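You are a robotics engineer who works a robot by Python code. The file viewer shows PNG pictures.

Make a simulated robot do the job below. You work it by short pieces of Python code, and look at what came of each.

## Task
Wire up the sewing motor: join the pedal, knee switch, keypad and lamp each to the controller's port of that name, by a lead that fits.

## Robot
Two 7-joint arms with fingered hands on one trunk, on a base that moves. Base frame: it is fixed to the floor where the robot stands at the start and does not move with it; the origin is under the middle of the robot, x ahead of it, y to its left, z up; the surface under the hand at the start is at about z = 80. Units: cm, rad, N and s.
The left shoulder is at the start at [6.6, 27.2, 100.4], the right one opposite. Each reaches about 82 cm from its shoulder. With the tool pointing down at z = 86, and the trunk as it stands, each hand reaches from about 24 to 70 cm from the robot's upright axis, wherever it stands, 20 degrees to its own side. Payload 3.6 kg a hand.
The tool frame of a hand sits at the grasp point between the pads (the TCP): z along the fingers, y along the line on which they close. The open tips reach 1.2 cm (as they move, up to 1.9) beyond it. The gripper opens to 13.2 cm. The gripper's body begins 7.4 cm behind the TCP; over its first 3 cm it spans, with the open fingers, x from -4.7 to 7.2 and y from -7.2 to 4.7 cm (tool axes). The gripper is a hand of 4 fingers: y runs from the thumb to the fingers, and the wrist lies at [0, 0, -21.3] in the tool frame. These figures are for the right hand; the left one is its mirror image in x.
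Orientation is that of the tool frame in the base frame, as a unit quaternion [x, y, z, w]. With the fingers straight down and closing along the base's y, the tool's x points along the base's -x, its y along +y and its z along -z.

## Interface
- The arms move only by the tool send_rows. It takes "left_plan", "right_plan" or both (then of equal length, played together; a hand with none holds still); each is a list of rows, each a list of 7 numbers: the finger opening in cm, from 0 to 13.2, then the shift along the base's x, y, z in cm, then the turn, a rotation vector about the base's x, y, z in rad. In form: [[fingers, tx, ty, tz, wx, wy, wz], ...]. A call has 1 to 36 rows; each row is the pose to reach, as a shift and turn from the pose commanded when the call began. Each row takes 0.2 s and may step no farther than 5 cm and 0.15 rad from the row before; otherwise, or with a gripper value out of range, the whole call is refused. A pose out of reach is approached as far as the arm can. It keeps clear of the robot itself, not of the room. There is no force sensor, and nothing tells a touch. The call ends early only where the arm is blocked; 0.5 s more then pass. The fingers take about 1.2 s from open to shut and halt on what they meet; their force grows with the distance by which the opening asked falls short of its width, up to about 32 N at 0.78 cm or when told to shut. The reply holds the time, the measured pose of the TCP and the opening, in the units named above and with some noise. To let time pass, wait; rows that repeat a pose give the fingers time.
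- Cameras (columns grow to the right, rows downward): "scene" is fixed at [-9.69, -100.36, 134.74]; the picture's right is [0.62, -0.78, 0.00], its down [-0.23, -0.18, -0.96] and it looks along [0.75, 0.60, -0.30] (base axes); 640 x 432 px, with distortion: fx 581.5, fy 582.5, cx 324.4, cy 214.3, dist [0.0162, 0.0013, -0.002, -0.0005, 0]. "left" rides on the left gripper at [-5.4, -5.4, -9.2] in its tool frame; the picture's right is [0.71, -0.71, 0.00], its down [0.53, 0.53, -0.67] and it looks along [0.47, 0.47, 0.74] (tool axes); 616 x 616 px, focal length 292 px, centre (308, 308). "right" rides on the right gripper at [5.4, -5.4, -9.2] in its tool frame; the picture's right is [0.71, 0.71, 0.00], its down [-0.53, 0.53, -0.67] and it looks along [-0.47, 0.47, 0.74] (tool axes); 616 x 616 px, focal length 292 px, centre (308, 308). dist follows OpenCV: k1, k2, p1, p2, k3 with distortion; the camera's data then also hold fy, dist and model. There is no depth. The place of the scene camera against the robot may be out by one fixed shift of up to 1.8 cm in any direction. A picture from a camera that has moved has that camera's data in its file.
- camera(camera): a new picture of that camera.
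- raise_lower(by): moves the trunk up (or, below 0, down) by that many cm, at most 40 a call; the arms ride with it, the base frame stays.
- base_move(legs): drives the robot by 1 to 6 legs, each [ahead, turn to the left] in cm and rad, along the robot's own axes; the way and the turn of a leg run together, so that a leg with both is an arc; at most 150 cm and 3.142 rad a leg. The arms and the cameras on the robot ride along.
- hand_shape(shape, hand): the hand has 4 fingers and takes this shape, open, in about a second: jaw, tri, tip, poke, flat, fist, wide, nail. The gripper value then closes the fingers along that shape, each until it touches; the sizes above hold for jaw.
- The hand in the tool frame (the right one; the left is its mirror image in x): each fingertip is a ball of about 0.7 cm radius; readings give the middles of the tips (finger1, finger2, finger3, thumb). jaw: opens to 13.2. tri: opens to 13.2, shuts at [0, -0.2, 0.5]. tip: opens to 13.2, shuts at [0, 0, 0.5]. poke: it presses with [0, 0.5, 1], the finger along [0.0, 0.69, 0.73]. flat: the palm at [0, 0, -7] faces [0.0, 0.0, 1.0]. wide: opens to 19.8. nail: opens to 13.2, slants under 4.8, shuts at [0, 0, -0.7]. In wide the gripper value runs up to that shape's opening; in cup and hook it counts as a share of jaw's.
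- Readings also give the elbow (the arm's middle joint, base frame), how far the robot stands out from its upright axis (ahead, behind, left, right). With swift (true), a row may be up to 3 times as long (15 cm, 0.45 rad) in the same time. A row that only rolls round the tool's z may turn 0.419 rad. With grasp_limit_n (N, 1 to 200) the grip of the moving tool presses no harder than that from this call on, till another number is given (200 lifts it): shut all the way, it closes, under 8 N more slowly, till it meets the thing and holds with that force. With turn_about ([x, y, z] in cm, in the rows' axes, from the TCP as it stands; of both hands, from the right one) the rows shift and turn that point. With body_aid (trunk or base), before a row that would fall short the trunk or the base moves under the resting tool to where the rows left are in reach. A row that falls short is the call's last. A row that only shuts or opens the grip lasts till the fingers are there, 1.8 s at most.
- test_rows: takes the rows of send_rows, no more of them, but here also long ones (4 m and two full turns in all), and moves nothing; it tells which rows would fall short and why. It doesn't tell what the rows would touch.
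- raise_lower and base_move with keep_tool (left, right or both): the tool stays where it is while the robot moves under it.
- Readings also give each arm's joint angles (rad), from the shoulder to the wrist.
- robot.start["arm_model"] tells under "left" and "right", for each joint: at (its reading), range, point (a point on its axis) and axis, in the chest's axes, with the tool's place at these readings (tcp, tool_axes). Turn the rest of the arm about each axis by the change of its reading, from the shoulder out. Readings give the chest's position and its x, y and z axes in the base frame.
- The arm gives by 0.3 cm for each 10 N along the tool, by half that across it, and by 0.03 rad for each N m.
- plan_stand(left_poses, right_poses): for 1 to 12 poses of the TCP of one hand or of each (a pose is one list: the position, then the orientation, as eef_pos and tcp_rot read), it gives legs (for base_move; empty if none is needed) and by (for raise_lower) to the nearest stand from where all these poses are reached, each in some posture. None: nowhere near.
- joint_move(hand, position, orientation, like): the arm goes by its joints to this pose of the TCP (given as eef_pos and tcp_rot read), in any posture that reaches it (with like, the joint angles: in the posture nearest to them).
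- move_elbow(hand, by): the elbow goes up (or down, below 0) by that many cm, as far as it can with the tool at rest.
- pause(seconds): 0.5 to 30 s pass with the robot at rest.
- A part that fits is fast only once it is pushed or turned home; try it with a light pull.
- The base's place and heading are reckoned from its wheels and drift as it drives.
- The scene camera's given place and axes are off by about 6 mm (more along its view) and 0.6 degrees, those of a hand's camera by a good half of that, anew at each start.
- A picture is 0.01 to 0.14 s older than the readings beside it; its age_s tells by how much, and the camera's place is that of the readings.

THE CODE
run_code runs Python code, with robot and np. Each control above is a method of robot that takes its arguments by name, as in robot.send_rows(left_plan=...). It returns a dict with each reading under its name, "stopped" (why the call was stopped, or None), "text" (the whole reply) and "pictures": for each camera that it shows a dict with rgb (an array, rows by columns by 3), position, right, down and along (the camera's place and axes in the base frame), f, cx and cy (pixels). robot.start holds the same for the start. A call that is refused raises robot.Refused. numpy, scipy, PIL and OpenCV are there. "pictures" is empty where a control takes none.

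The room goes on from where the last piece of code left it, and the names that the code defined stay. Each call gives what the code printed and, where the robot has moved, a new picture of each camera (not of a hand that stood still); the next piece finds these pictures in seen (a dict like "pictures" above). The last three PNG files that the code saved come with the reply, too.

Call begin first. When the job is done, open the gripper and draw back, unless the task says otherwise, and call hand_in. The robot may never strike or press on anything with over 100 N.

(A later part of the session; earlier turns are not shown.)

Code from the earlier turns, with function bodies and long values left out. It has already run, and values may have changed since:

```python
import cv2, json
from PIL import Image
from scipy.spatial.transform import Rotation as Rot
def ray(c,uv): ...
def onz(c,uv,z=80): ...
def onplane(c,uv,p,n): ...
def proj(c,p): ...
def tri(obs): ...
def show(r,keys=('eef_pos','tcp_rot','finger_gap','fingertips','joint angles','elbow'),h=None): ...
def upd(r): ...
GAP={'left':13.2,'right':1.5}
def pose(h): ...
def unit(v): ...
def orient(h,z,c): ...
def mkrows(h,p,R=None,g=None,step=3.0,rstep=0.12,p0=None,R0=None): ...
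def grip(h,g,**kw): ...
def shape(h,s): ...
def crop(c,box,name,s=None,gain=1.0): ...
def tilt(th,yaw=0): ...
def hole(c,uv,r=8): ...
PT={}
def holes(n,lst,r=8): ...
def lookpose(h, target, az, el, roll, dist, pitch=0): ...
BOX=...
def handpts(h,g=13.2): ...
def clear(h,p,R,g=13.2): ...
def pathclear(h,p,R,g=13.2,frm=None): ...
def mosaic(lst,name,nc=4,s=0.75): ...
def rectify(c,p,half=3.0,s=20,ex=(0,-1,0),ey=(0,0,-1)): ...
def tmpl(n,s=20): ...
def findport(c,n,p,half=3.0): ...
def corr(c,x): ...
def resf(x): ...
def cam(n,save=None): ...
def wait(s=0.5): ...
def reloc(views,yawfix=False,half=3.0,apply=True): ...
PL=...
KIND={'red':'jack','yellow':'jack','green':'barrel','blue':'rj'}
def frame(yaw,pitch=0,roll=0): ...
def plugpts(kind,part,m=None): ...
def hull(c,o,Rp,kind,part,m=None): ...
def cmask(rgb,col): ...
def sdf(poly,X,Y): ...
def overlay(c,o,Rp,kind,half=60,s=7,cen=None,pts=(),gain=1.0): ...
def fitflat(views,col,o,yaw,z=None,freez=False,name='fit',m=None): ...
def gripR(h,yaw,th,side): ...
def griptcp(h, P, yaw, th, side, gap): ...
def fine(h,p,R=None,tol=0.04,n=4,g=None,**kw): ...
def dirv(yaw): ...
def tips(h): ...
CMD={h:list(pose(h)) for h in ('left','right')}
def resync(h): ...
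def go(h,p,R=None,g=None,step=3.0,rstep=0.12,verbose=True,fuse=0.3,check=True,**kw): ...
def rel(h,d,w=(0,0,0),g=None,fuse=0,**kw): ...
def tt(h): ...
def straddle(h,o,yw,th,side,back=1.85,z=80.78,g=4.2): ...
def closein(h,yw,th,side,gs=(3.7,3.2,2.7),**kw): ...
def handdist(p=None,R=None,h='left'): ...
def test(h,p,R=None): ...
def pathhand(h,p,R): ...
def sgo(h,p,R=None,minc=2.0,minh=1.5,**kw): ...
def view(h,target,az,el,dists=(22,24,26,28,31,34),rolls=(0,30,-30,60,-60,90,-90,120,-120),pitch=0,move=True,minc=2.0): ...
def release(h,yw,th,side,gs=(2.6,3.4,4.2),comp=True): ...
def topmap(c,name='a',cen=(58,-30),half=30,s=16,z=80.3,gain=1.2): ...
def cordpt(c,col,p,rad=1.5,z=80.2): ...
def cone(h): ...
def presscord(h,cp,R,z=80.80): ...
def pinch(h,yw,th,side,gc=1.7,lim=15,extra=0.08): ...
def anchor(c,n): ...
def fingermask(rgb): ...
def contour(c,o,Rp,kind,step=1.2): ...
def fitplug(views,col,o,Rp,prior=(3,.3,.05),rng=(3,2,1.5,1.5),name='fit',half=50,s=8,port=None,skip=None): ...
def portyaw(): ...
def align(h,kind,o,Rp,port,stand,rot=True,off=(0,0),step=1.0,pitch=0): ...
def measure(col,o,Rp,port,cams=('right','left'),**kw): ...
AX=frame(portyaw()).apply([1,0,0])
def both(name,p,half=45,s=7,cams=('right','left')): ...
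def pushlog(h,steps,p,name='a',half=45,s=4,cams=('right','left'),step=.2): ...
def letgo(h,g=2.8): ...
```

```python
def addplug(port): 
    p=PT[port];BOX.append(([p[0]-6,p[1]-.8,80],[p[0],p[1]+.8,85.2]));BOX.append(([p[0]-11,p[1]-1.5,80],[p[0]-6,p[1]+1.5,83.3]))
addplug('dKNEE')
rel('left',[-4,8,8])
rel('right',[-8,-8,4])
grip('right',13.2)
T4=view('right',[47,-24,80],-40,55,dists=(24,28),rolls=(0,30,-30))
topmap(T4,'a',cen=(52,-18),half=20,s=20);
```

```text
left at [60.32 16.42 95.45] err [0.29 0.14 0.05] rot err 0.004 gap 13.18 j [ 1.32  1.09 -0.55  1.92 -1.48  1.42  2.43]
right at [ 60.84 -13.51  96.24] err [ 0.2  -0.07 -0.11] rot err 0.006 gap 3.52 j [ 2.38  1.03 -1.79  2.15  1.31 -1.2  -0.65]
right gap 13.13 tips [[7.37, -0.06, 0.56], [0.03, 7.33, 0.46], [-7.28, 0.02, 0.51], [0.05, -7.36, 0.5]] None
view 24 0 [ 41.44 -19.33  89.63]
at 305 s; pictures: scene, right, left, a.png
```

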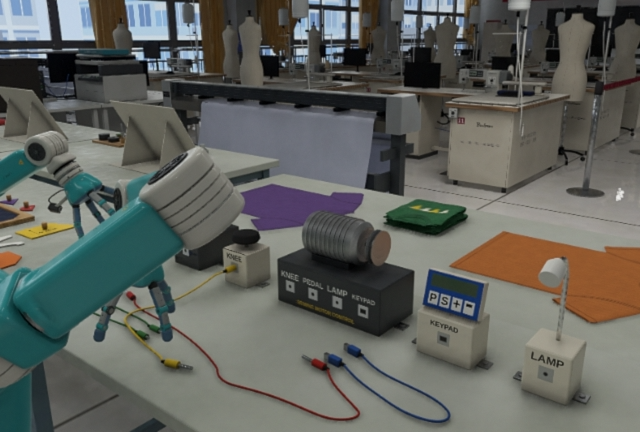

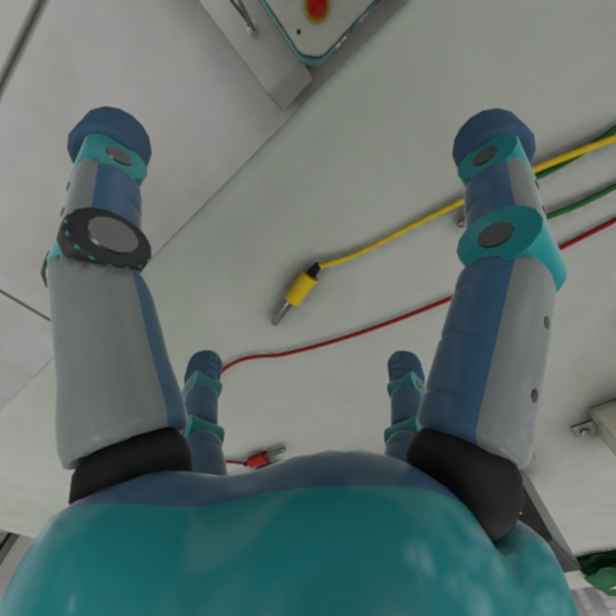

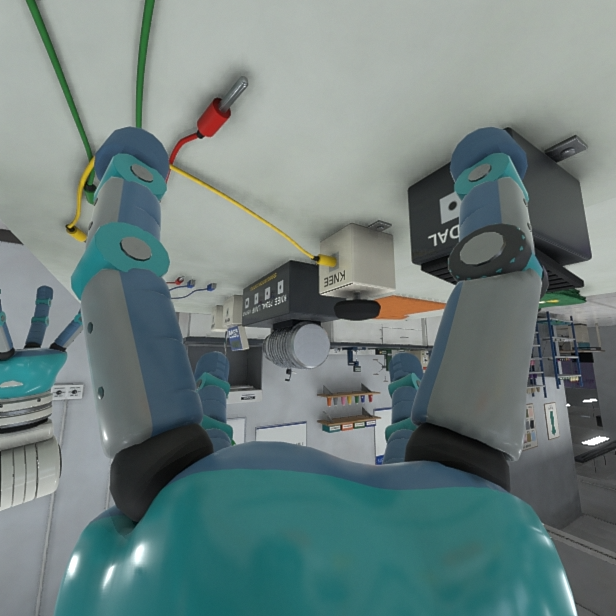

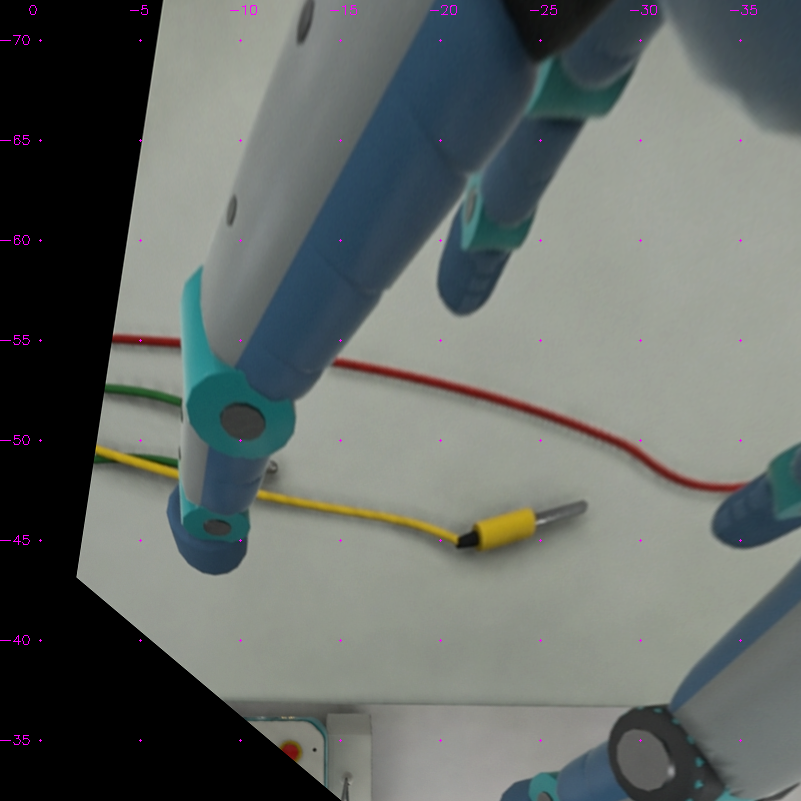

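```python
def setgap(h,g):
    for gg in (8,6):
        if g<gg<GAP[h]: GAP[h]=gg;upd(robot.send_rows(**{h+'_plan':[[gg,0,0,0,0,0,0]]}))
    GAP[h]=g;upd(robot.send_rows(**{h+'_plan':[[g,0,0,0,0,0,0]]}))
def pick1(h,col,o,yw,side,th=42,back=2.05,g=4.2,z=80.78,minc=1):
    setgap(h,g)
    p,R=griptcp(h,np.array(o)-dirv(yw)*back+[0,0,6],yw,th,side,g)
    assert sgo(h,p,R,minc=minc)
    straddle(h,o,yw,th,side,back=back,z=z,g=g)
    c=cam(h)
    mosaic([overlay(c,o,frame(np.radians(yw)),KIND[col],half=90,s=4)],'a',1,1)
    return c
def pick2(h,yw,side,th=42,name='b',**kw):
    pinch(h,yw,th,side,**kw);Cs=[cam(h)]
    rel(h,[0,0,3],step=.8);print(tt(h));Cs.append(cam(h))
    mosaic([crop(c,(205,190,415,360),None,4) for c in Cs],name,2,1)
oY,yY=fitflat([T4],'yellow',[45.8,-24.5],-76,name='c')
c=pick1('right','yellow',oY,yY,'R')
pick2('right',yY,'R')
```

```text
yellow front centre [ 45.74 -24.28  80.65] yaw -73.6
right at [ 45.56 -23.36  88.29] err [ 0.08  0.02 -0.03] rot err 0.005 gap 4.14 j [ 2.4   0.83 -1.9   2.27  1.89 -1.67  0.58]
right at [ 45.54 -23.29  82.56] err [0.06 0.09 0.11] rot err 0.004 gap 4.14 j [ 2.28  0.73 -1.97  2.29  1.78 -1.59  0.7 ]
[ 43.42 -22.8   80.94  47.12 -21.62  80.86  47.97 -24.5   83.55  44.1  -25.54  83.5 ]
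pre [ 1.88 -0.02  0.45  0.01  2.05  0.4  -2.22  0.05  0.5  -0.04 -2.25  0.54] [80.67 80.62 82.55 82.57]
shut [ 1.53  0.03  0.27 -0.06  1.47  0.29 -0.59  0.05  0.47 -0.03 -0.43  0.41] [80.86 80.92 81.71 81.71] 0.89
right at [ 45.11 -22.62  84.66] err [-0.18  0.13 -0.12] rot err 0.005 gap 0.88 j [ 2.33  0.75 -1.93  2.28  1.83 -1.62  0.67]
[ 1.53  0.03  0.27 -0.06  1.47  0.29 -0.59  0.05  0.47 -0.03 -0.43  0.41]
at 323 s; pictures: scene, right, c.png, a.png, b.png
```

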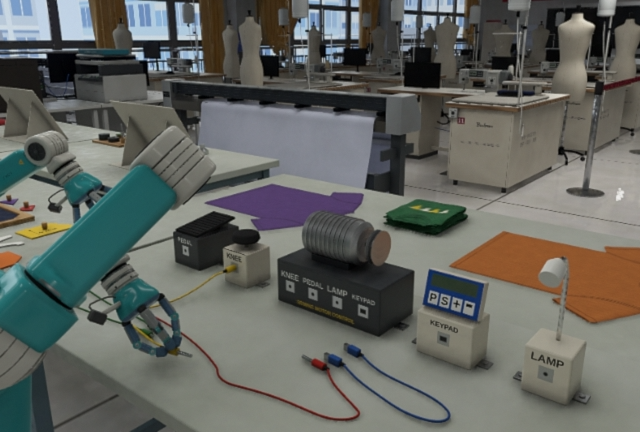

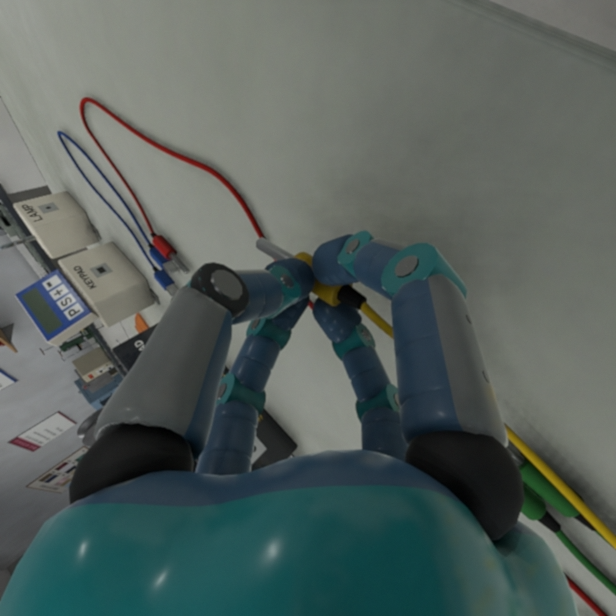

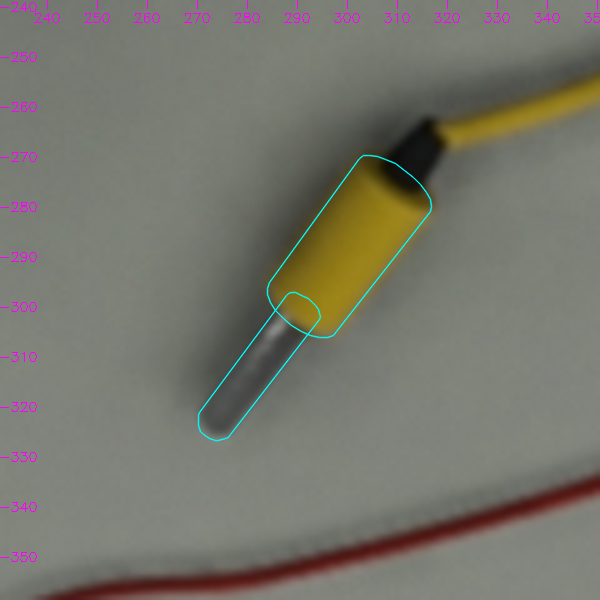

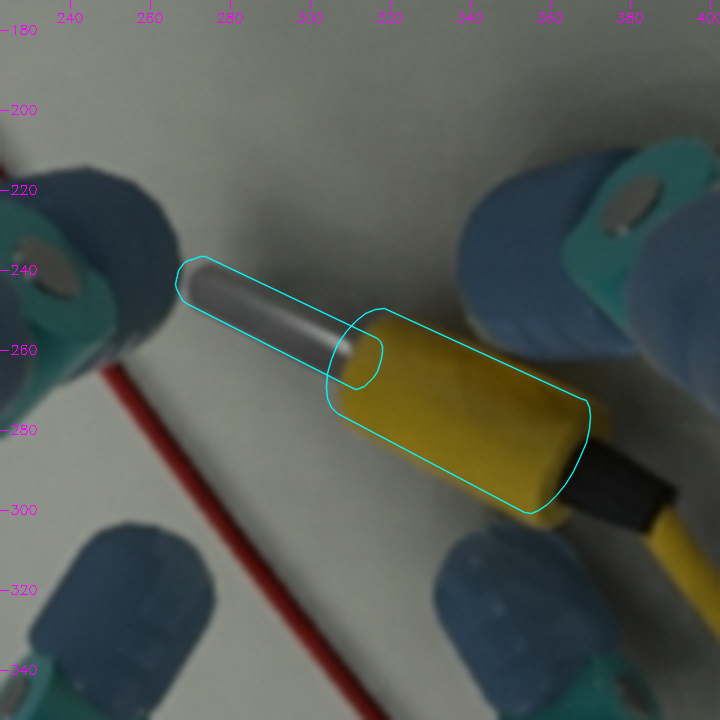

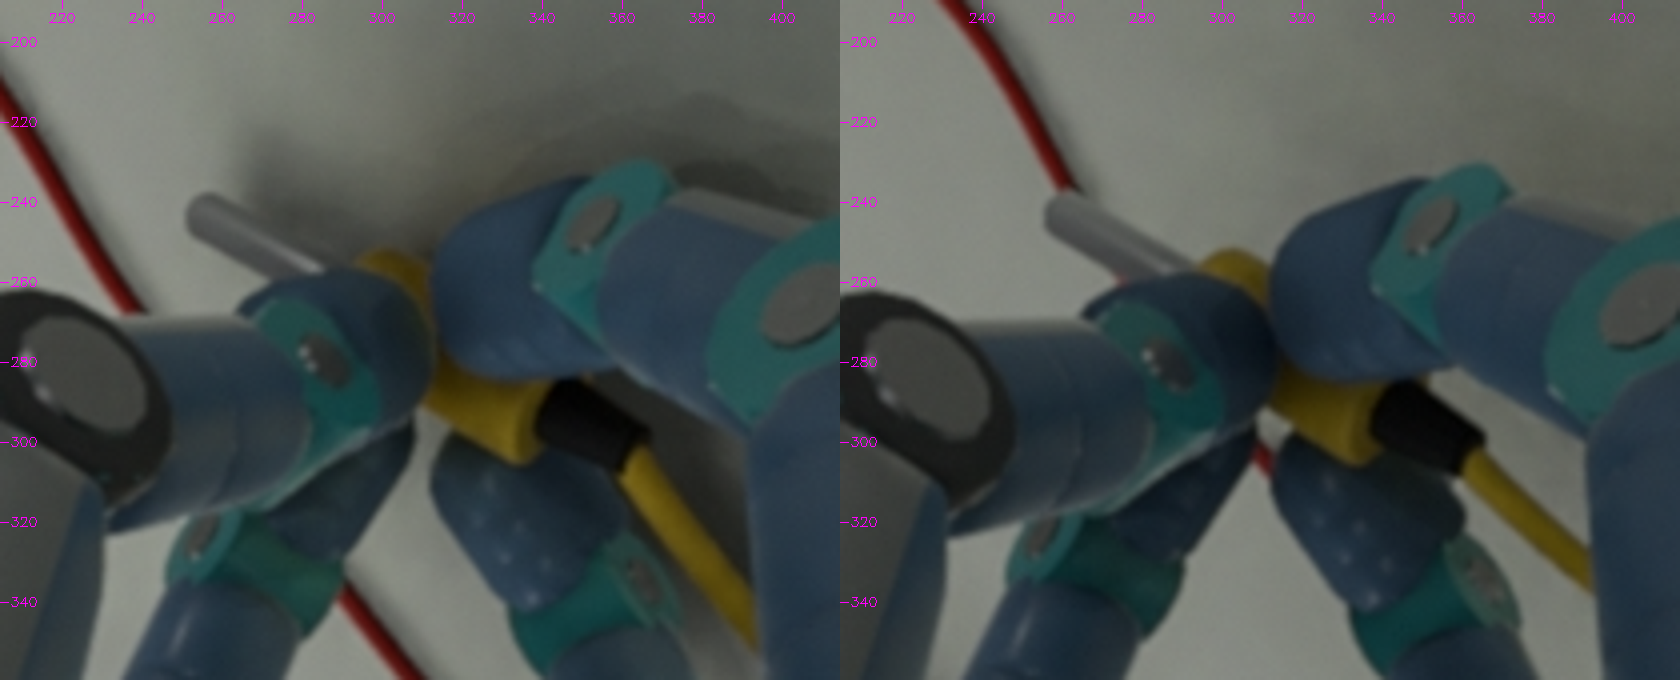

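```python
def toport(h,port,side,th=42,d=9.2,kind='jack',dz=0.5,pitch=4):
    p,R=griptcp(h,PT[port]-AX*d+[0,0,dz],np.degrees(portyaw()),th+pitch,side,1.6)
    assert sgo(h,p,R,step=2,rstep=.08,minc=0.5)
def guess(h,kind,side,th=46,back=2.05):
    # rough pose of the held plug from the hand's pose
    R0_,z,f,l=gripR(h,0,th,side);p0,_=griptcp(h,[0,0,0],0,th,side,1.6)
    T=CMD[h][1]*R0_.inv()
    return CMD[h][0]+T.apply(np.array([back,0,-0.15])-p0),T
rel('right',[3,0,7],step=2)
p,R=griptcp('right',[58,-25,93],-30,44,'R',1.6);sgo('right',p,R,step=2,rstep=.08)
toport('right','cKNEE','R')
E1=view('left',PT['cKNEE']-AX*4,-60,14)
K1=cam('right')
o,Rp=guess('right','jack','R')
mosaic([overlay(anchor(c,'cKNEE'),o,Rp,'jack',half=65,s=6) for c in (K1,E1)],'a',2,1)
```

```text
right at [ 48.26 -22.7   91.77] err [-0.03  0.05 -0.01] rot err 0.004 gap 0.92 j [ 2.43  0.85 -1.88  2.14  1.91 -1.74  0.44]
right at [ 58.27 -25.09  94.01] err [-0.07  0.11 -0.06] rot err 0.002 gap 0.92 j [ 2.38  1.15 -1.9   2.23  1.37 -1.46 -0.34]
right at [ 67.96 -22.94  85.99] err [ 0.1  -0.07 -0.09] rot err 0.008 gap 0.92 j [ 2.13  1.16 -1.97  2.06  0.98 -0.96 -0.71]
view 31 0 [63.42 -6.85 88.69]
at 332 s; pictures: scene, right, left, a.png
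```

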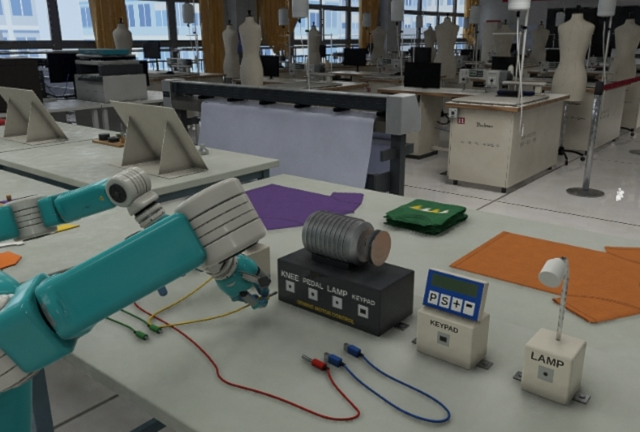

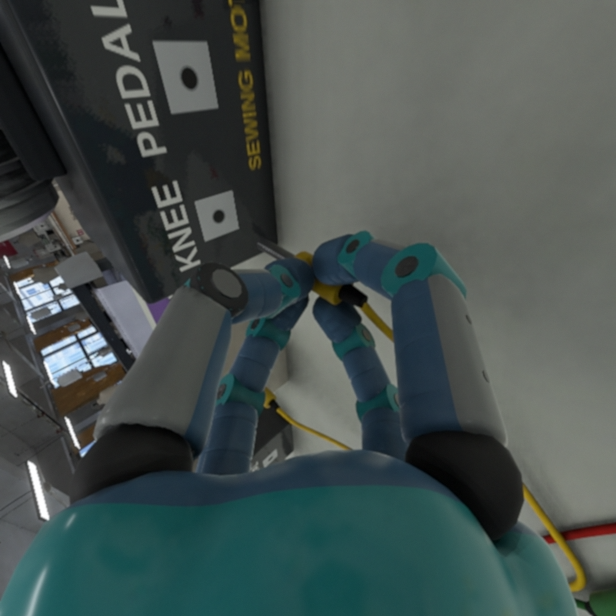

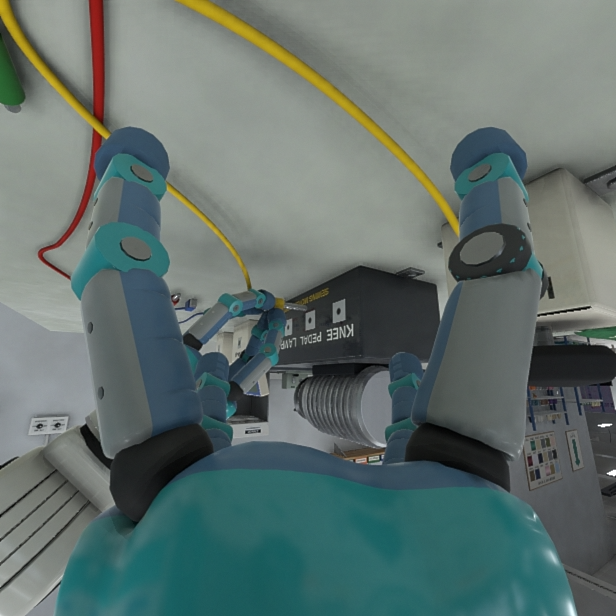

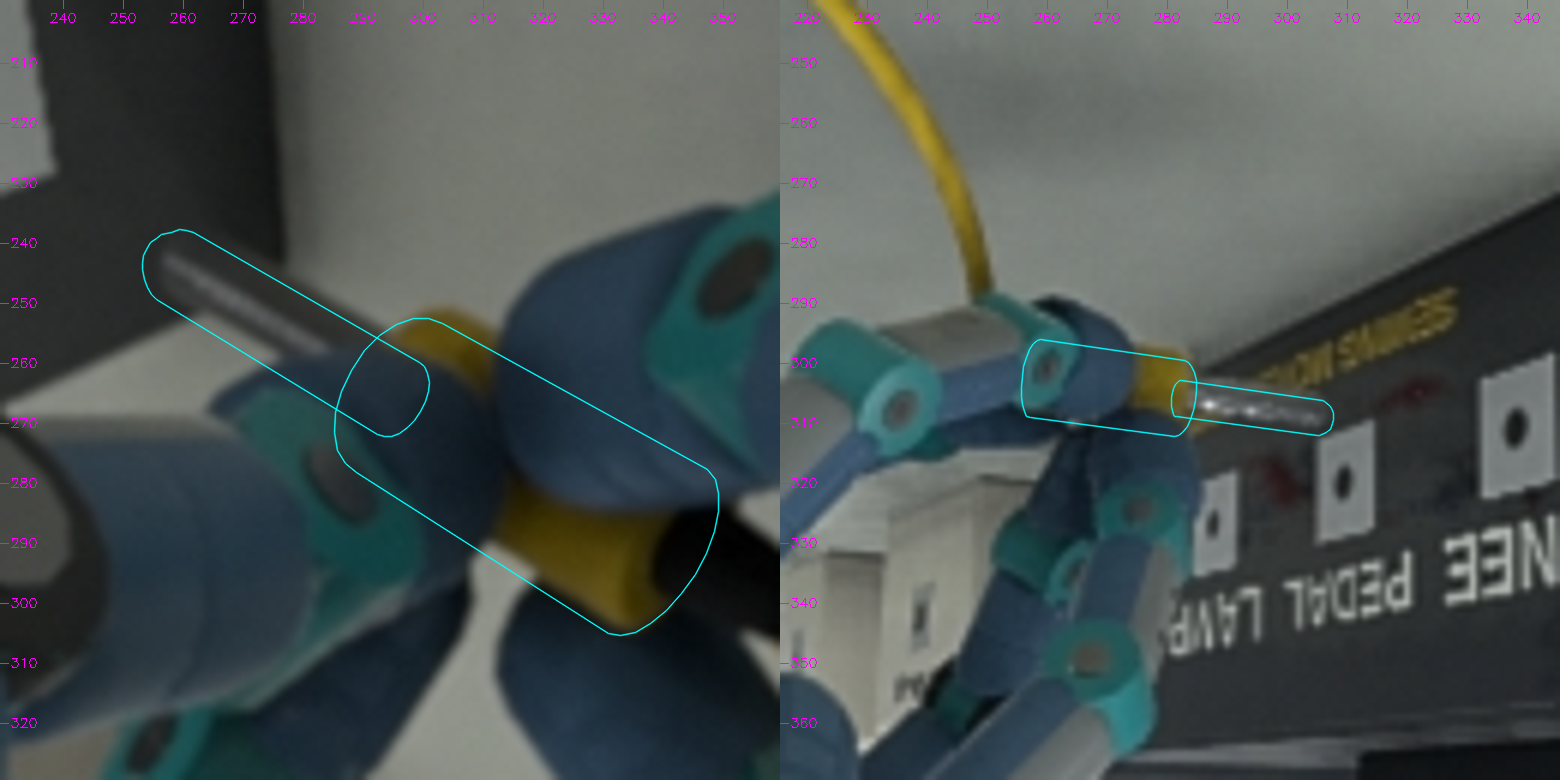

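```python
def findport2(c,n,excl=None,rng=0.6):
    p=PT[n];s=20;T=tmpl(n);k=T.shape[0]//2;m=int(rng*s);half=(k+m)/s
    I=rectify(c,p,half+1e-6).astype(np.float32).mean(2)
    bad=cv2.dilate(fingermask(c['rgb']).astype(np.uint8)*0,np.ones((3,3),np.uint8))
    if excl is not None:
        for H in excl: cv2.fillConvexPoly(bad,np.round(H).astype(np.int32),1)
        bad=cv2.dilate(bad,np.ones((5,5),np.uint8))
    fm=cv2.morphologyEx(fingermask(c['rgb']).astype(np.uint8),cv2.MORPH_OPEN,np.ones((7,7),np.uint8))
    bad=np.maximum(bad,cv2.dilate(fm,np.ones((5,5),np.uint8)))
    d=dict(c);d['rgb']=bad*255;Vd=rectify(d,p,half+1e-6)<30
    Y,X=np.mgrid[:T.shape[0],:T.shape[1]];S=np.zeros((2*m+1,2*m+1))
    for iy in range(2*m+1):
        for ix in range(2*m+1):
            v=Vd[iy:iy+2*k+1,ix:ix+2*k+1];y=np.log(I[iy:iy+2*k+1,ix:ix+2*k+1][v]+5)
            if v.sum()<300: continue
            A=np.c_[np.ones(v.sum()),X[v],Y[v]];Q,_=np.linalg.qr(A);t=np.log(T[v]);t=t-Q@(Q.T@t);y=y-Q@(Q.T@y)
            S[iy,ix]=t@y/np.linalg.norm(t)/np.linalg.norm(y)
    iy,ix=np.unravel_index(S.argmax(),S.shape)
    if not(0<iy<2*m and 0<ix<2*m): return None,0
    dx=.5*(S[iy,ix-1]-S[iy,ix+1])/(S[iy,ix-1]-2*S[iy,ix]+S[iy,ix+1]);dy=.5*(S[iy-1,ix]-S[iy+1,ix])/(S[iy-1,ix]-2*S[iy,ix]+S[iy+1,ix])
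    return proj(c,p+[0,-(ix+dx-m)/s,-(iy+dy-m)/s]),S.max()
def anchor(c,n,o=None,Rp=None,kind=None):
    ex=None if o is None else [hull(c,o,Rp,kind,p) for p in ('body','pin')]
    uv,sc=findport2(c,n,ex)
    if sc<0.7: print('no anchor',c.get('name'),sc);return c
    oo,d=ray(c,uv);q=PT[n]-oo;sh=q-d*np.dot(q,d)
    c=dict(c);c['position']=c['position']+sh
    print('anchor',c.get('name'),'%.2f'%sc,sh,end='; ')
    return c
def measure(col,o,Rp,port,cams=('right','left'),extra=(),**kw):
    vs=[anchor(cam(n),port,o,Rp,KIND[col]) for n in cams]+list(extra)
    o,Rp=fitplug(vs,col,o,Rp,port=port,**kw)
    ax=frame(portyaw());print('in port frame: tip',ax.inv().apply(o+Rp.apply([PL[KIND[col]]['pl'],0,0])-PT[port]),'front',ax.inv().apply(o-PT[port]))
    return o,Rp,vs
o,Rp,vs=measure('yellow',o+[-.08,0,-.13],Rp,'cKNEE',half=50,s=8,name='a',prior=(3,.05,.05))
o,Rp=align('right','jack',o,Rp,'cKNEE',1.0);wait(.5)
o,Rp,vs=measure('yellow',o,Rp,'cKNEE',half=50,s=8,name='b',prior=(3,.05,.05))
```

```text
anchor right 0.99 [-0.05 -0.03 -0.13]; anchor left 0.97 [-0.13 -0.06 -0.09]; plug front [ 69.52 -22.94  84.7 ] tip [ 72.52 -22.97  84.65] yaw -0.5 pitch -1.0 roll -0.1 rms 0.42 [{'body': 33, 'pin': 44}, {'body': 8, 'pin': 48}]
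tip - port [-4.19  0.04  0.15]
in port frame: tip [-4.19 -0.02  0.15] front [-7.19 -0.04  0.21]
right at [ 71.1  -22.89  85.72] err [ 0.04  0.   -0.1 ] rot err 0.004 gap 0.92 j [ 2.09  1.11 -1.96  1.94  0.98 -0.92 -0.75]
anchor right 0.97 [ 0.04 -0.05  0.02]; anchor left 0.96 [-0.12 -0.06 -0.08]; plug front [ 72.71 -22.87  84.53] tip [ 75.71 -22.93  84.41] yaw -1.1 pitch -2.3 roll -0.1 rms 0.40 [{'body': 32, 'pin': 21}, {'body': 1, 'pin': 31}]
tip - port [-1.    0.08 -0.09]
in port frame: tip [-1.    0.07 -0.09] front [-4.    0.08  0.04]
at 333 s; pictures: scene, right, a.png, b.png
```

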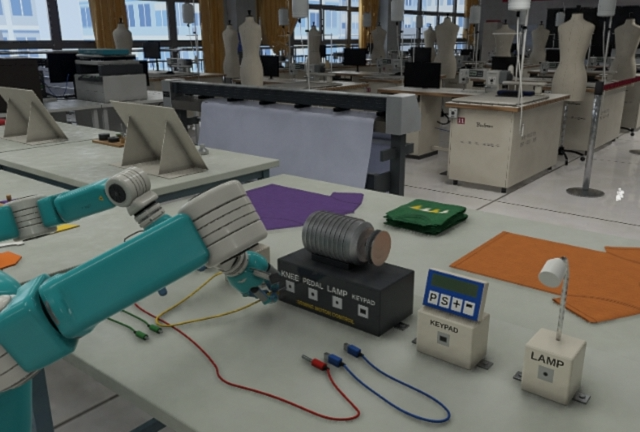

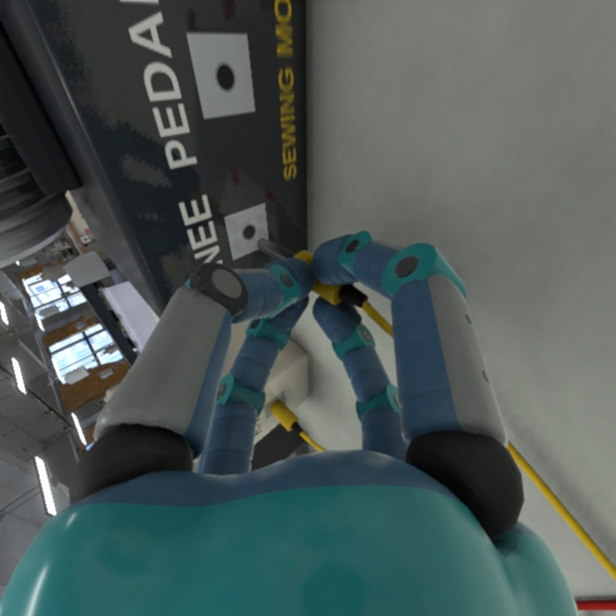

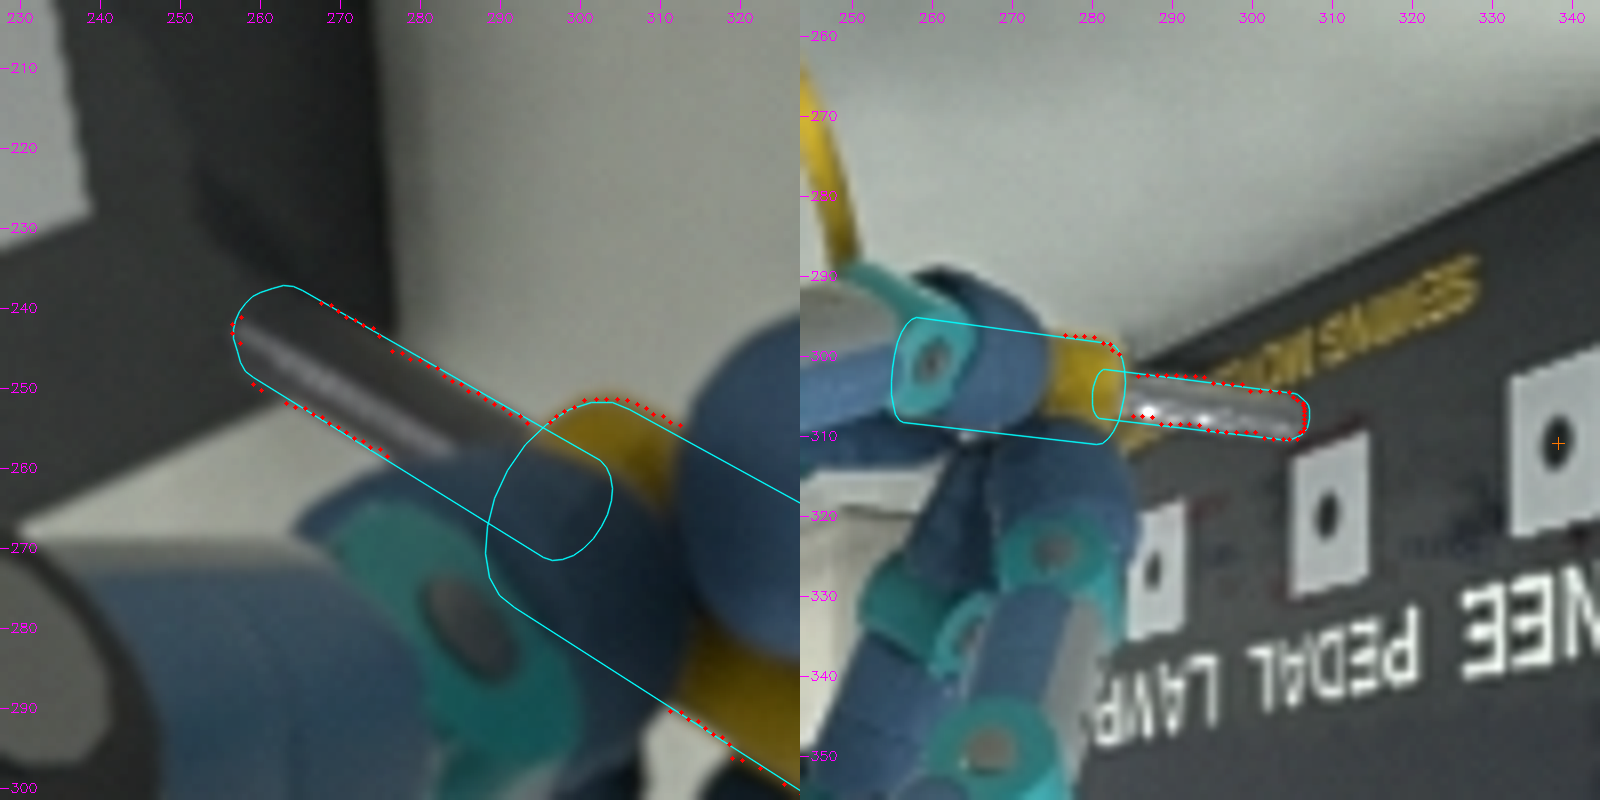

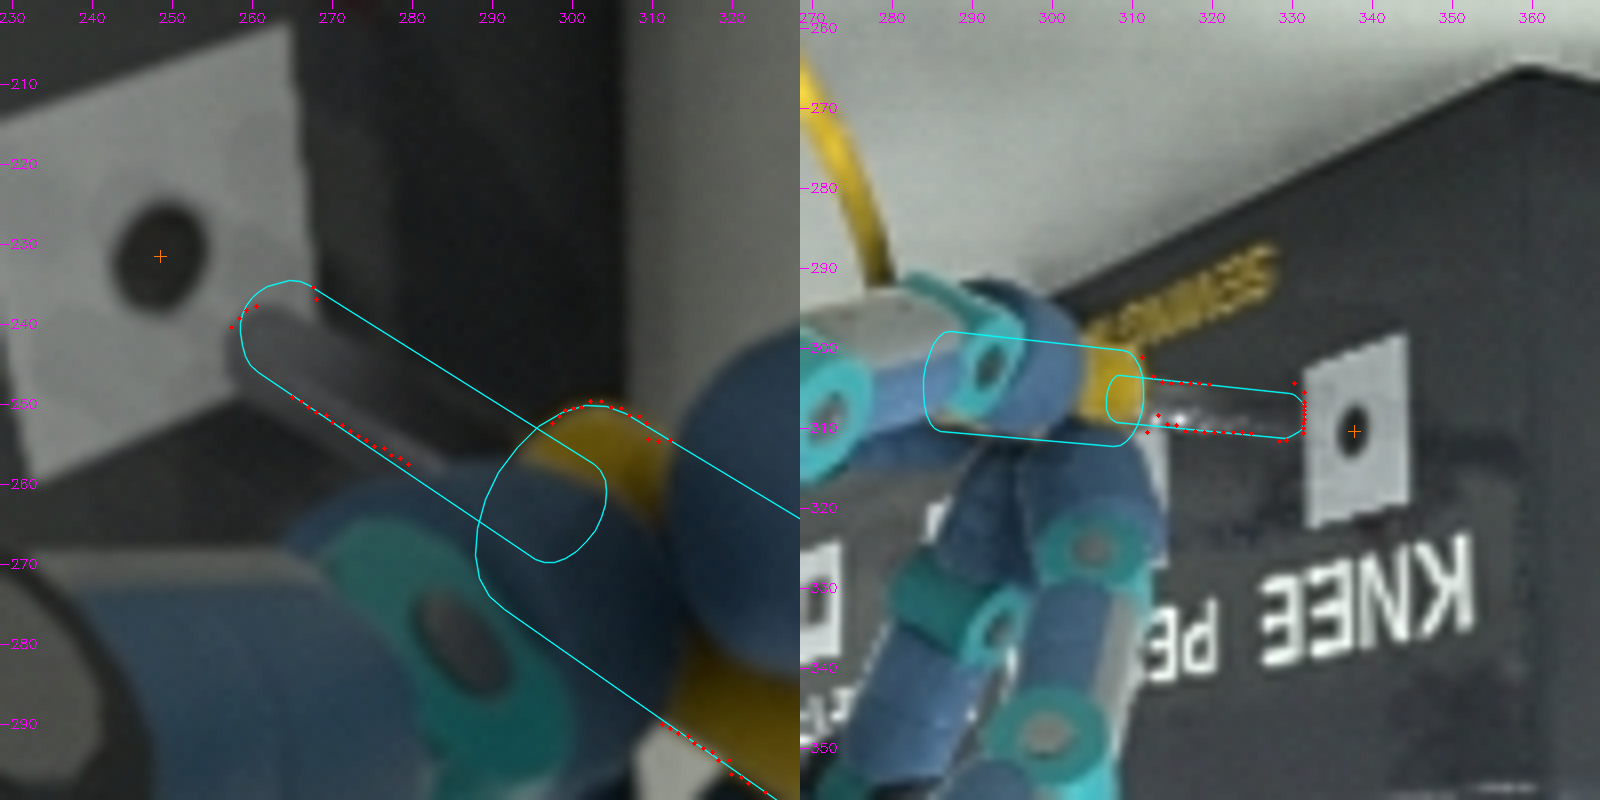

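```python
def measure(col,o,Rp,port,cams=('right','left'),extra=(),own=None,**kw):
    vs=[anchor(cam(n),port,o,Rp,KIND[col]) for n in cams]+list(extra)
    if own is not None:
        vs[0]=dict(vs[0]);vs[0]['now']=vs[0]['rgb'];vs[0]['rgb']=own['rgb']
    o,Rp=fitplug(vs,col,o,Rp,port=port,**kw)
    if own is not None:
        d=dict(vs[0]);d['rgb']=d['now']
        Image.fromarray(overlay(d,o,Rp,KIND[col],half=45,s=8,cen=proj(d,o+Rp.apply([PL[KIND[col]]['pl']*.5,0,0])),pts=[PT[port]],gain=1.5)).save('now.png')
    ax=frame(portyaw());print('in port frame: tip',ax.inv().apply(o+Rp.apply([PL[KIND[col]]['pl'],0,0])-PT[port]),'front',ax.inv().apply(o-PT[port]))
    return o,Rp,vs
Rp=frame(portyaw());o=PT['cKNEE']-AX*4.0
o,Rp,vs=measure('yellow',o,Rp,'cKNEE',half=50,s=8,name='b',prior=(3,.02,.05),own=K1)
```

```text
anchor right 0.97 [ 0.04 -0.05  0.02]; anchor left 0.96 [-0.12 -0.06 -0.08]; plug front [ 72.73 -22.81  84.48] tip [ 75.73 -22.98  84.45] yaw -3.2 pitch -0.5 roll -0.0 rms 0.43 [{'body': 33, 'pin': 21}, {'body': 2, 'pin': 31}]
tip - port [-0.98  0.04 -0.05]
in port frame: tip [-0.98  0.02 -0.05] front [-3.98  0.14 -0.02]
at 333 s; pictures: b.png, now.png
```

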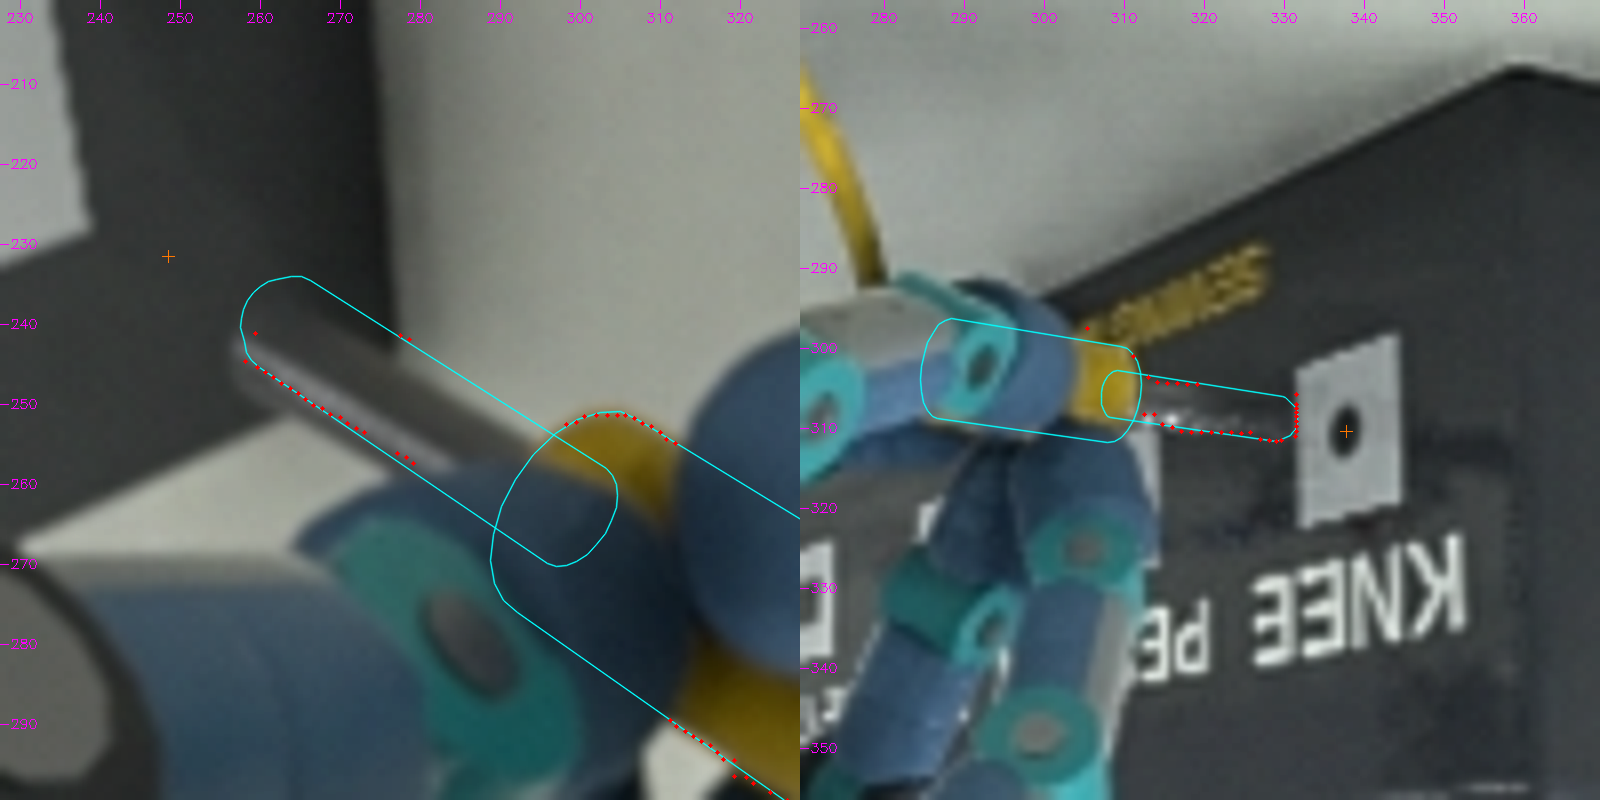

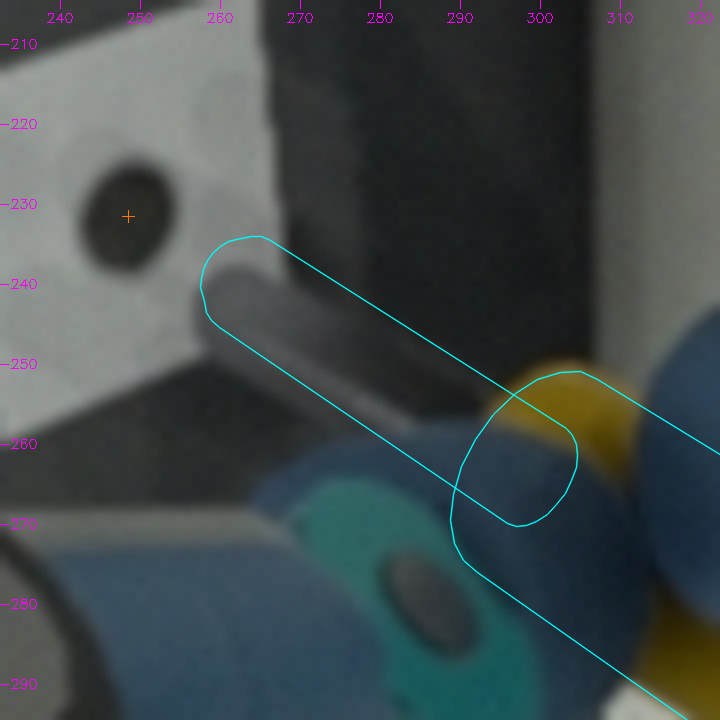

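```python
def camR(c):
    A=np.array([c['right'],c['down'],c['along']]).T;return Rot.from_matrix(A)
def tocam(c,o,Rp): return camR(c).inv().apply(o-c['position']),camR(c).inv()*Rp
def fromcam(c,H): return c['position']+camR(c).apply(H[0]),camR(c)*H[1]
def measure(col,H,port,cams=('right','left'),extra=(),own=None,rng=(1.5,1.2,1.2),prior=(.3,.02,.05),**kw):
    kind=KIND[col];cs=[cam(n) for n in cams]
    o,Rp=fromcam(cs[0],H)
    vs=[anchor(cs[0],port,o,Rp,kind)];o,Rp=fromcam(vs[0],H)
    vs+=[anchor(c,port,o,Rp,kind) for c in cs[1:]]+list(extra)
    ax=frame(portyaw());pl=PL[kind]['pl']
    print('\nown camera alone: tip',ax.inv().apply(o+Rp.apply([pl,0,0])-PT[port]))
    if own is not None:
        vs[0]=dict(vs[0]);vs[0]['now']=vs[0]['rgb'];vs[0]['rgb']=own['rgb']
    o,Rp=fitplug(vs,col,o,Rp,port=port,rng=rng,prior=prior,**kw)
    if own is not None:
        d=dict(vs[0]);d['rgb']=d['now']
        Image.fromarray(overlay(d,o,Rp,kind,half=45,s=8,cen=proj(d,o+Rp.apply([pl*.5,0,0])),pts=[PT[port]],gain=1.5)).save('now.png')
    print('in port frame: tip',ax.inv().apply(o+Rp.apply([pl,0,0])-PT[port]),'front',ax.inv().apply(o-PT[port]))
    return o,Rp,vs
Ka=anchor(K1,'cKNEE');Ea=anchor(E1,'cKNEE')
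o,Rp=fitplug([Ka,Ea],'yellow',[69.52,-22.94,84.7],frame(np.radians(-.5),np.radians(-1)),rng=(1.5,1.2,1.2),name=None)
H=tocam(Ka,o,Rp)
o,Rp,vs=measure('yellow',H,'cKNEE',name='b',own=K1)
```

```text
anchor right 0.99 [-0.05 -0.03 -0.13]; anchor left 0.97 [-0.13 -0.07 -0.09]; plug front [ 69.53 -22.93  84.7 ] tip [ 72.53 -22.96  84.65] yaw -0.5 pitch -0.9 roll -0.0 rms 0.34 [{'body': 26, 'pin': 47}, {'body': 8, 'pin': 47}]
anchor right 0.97 [ 0.04 -0.05  0.02]; anchor left 0.96 [-0.12 -0.06 -0.08]; 
own camera alone: tip [-1.02  0.16  0.06]
plug front [ 72.73 -22.78  84.54] tip [ 75.73 -22.82  84.53] yaw -0.6 pitch -0.2 roll 0.3 rms 0.33 [{'body': 28, 'pin': 45}, {'body': 1, 'pin': 30}]
tip - port [-0.98  0.2   0.04]
in port frame: tip [-0.98  0.18  0.04] front [-3.98  0.17  0.05]
at 333 s; pictures: b.png, now.png
```

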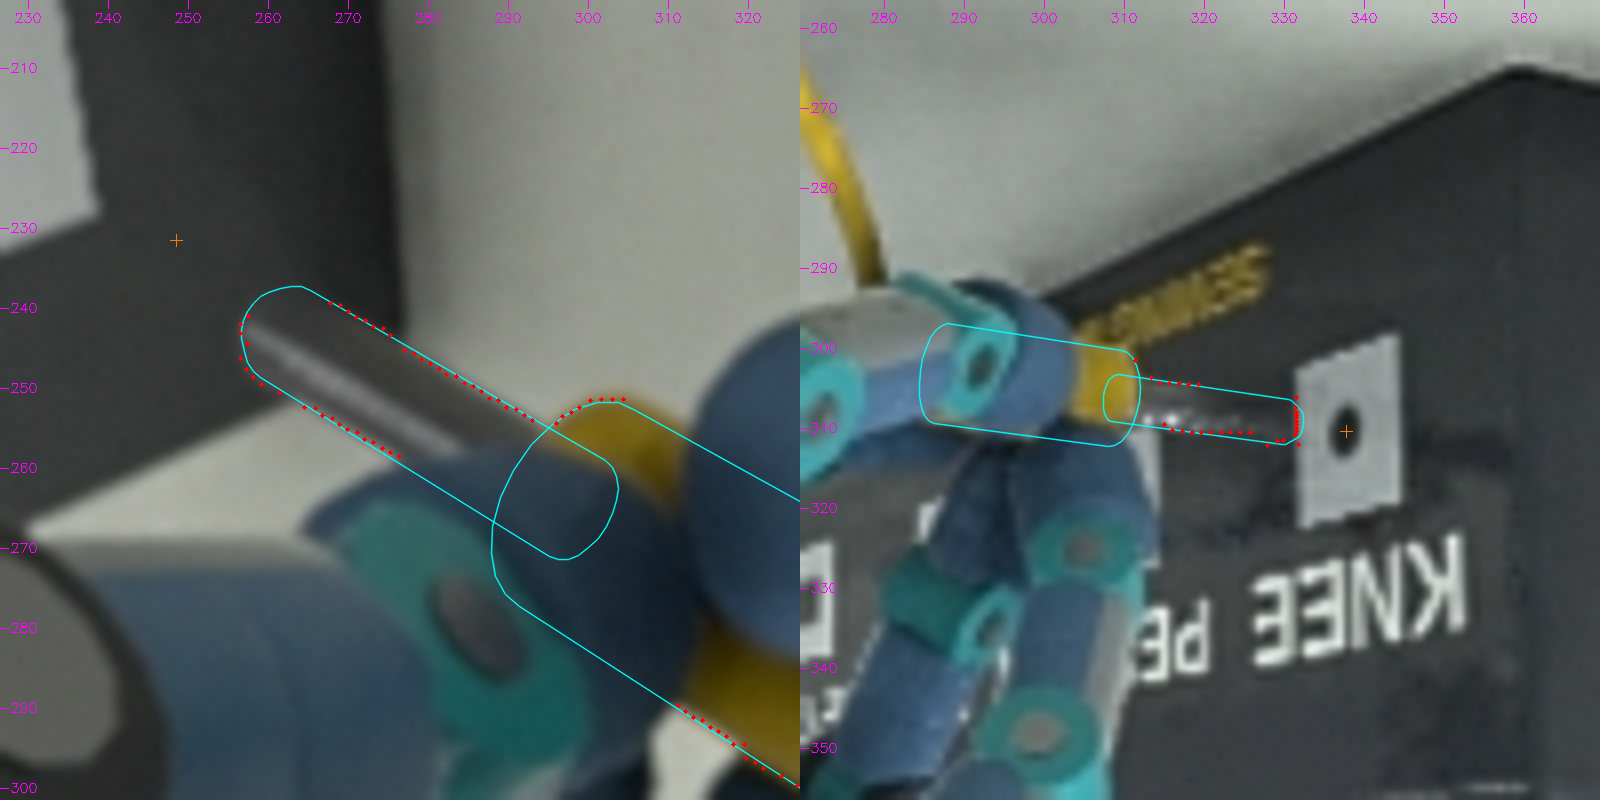

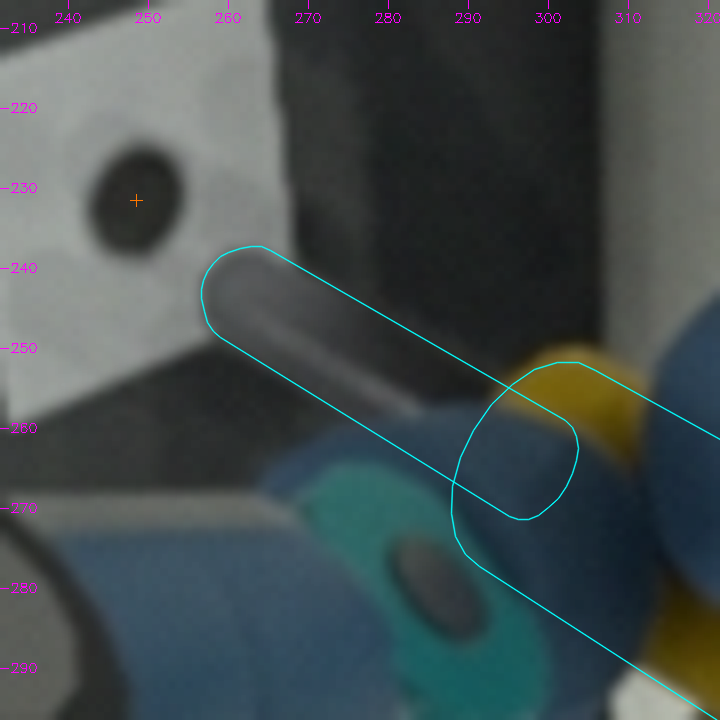

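```python
o,Rp=align('right','jack',o,Rp,'cKNEE',0.45,rot=False);wait(.5)
o,Rp,vs=measure('yellow',H,'cKNEE',name='a',own=K1,half=40)
o,Rp=align('right','jack',o,Rp,'cKNEE',0.1,rot=False)
pushlog('right',[.4,.4],PT['cKNEE']-AX*1.0,half=45,s=6,name='b')
```

```text
right at [ 71.6  -23.11  85.85] err [ 0.01 -0.03  0.07] rot err 0.004 gap 0.92 j [ 2.09  1.11 -1.96  1.92  0.99 -0.9  -0.77]
anchor right 0.94 [-0.05 -0.11 -0.2 ]; anchor left 0.96 [-0.12 -0.06 -0.09]; 
own camera alone: tip [-0.45 -0.04  0.01]
plug front [ 73.26 -23.03  84.51] tip [ 76.26 -23.04  84.51] yaw -0.3 pitch -0.1 roll 0.3 rms 0.34 [{'body': 25, 'pin': 50}, {'body': 2, 'pin': 26}]
tip - port [-0.45 -0.03  0.01]
in port frame: tip [-0.45 -0.04  0.01] front [-3.45 -0.07  0.01]
right at [ 71.92 -23.1   85.81] err [-0.02 -0.05  0.04] rot err 0.004 gap 0.92 j [ 2.08  1.1  -1.96  1.91  0.99 -0.9  -0.78]
d 0.4 err [-0.11  0.09 -0.06] rot [0.14 0.29 0.19] [ 1.51 -0.1   0.29 -0.06  1.47  0.29 -0.75 -0.03  0.48 -0.03 -0.43  0.41]
d 0.4 err [-0.02  0.14  0.02] rot [0.14 0.29 0.19] [ 1.51 -0.1   0.29 -0.06  1.47  0.29 -0.75 -0.03  0.48  0.01 -0.41  0.3 ]
at 337 s; pictures: scene, right, a.png, now.png, b.png
```

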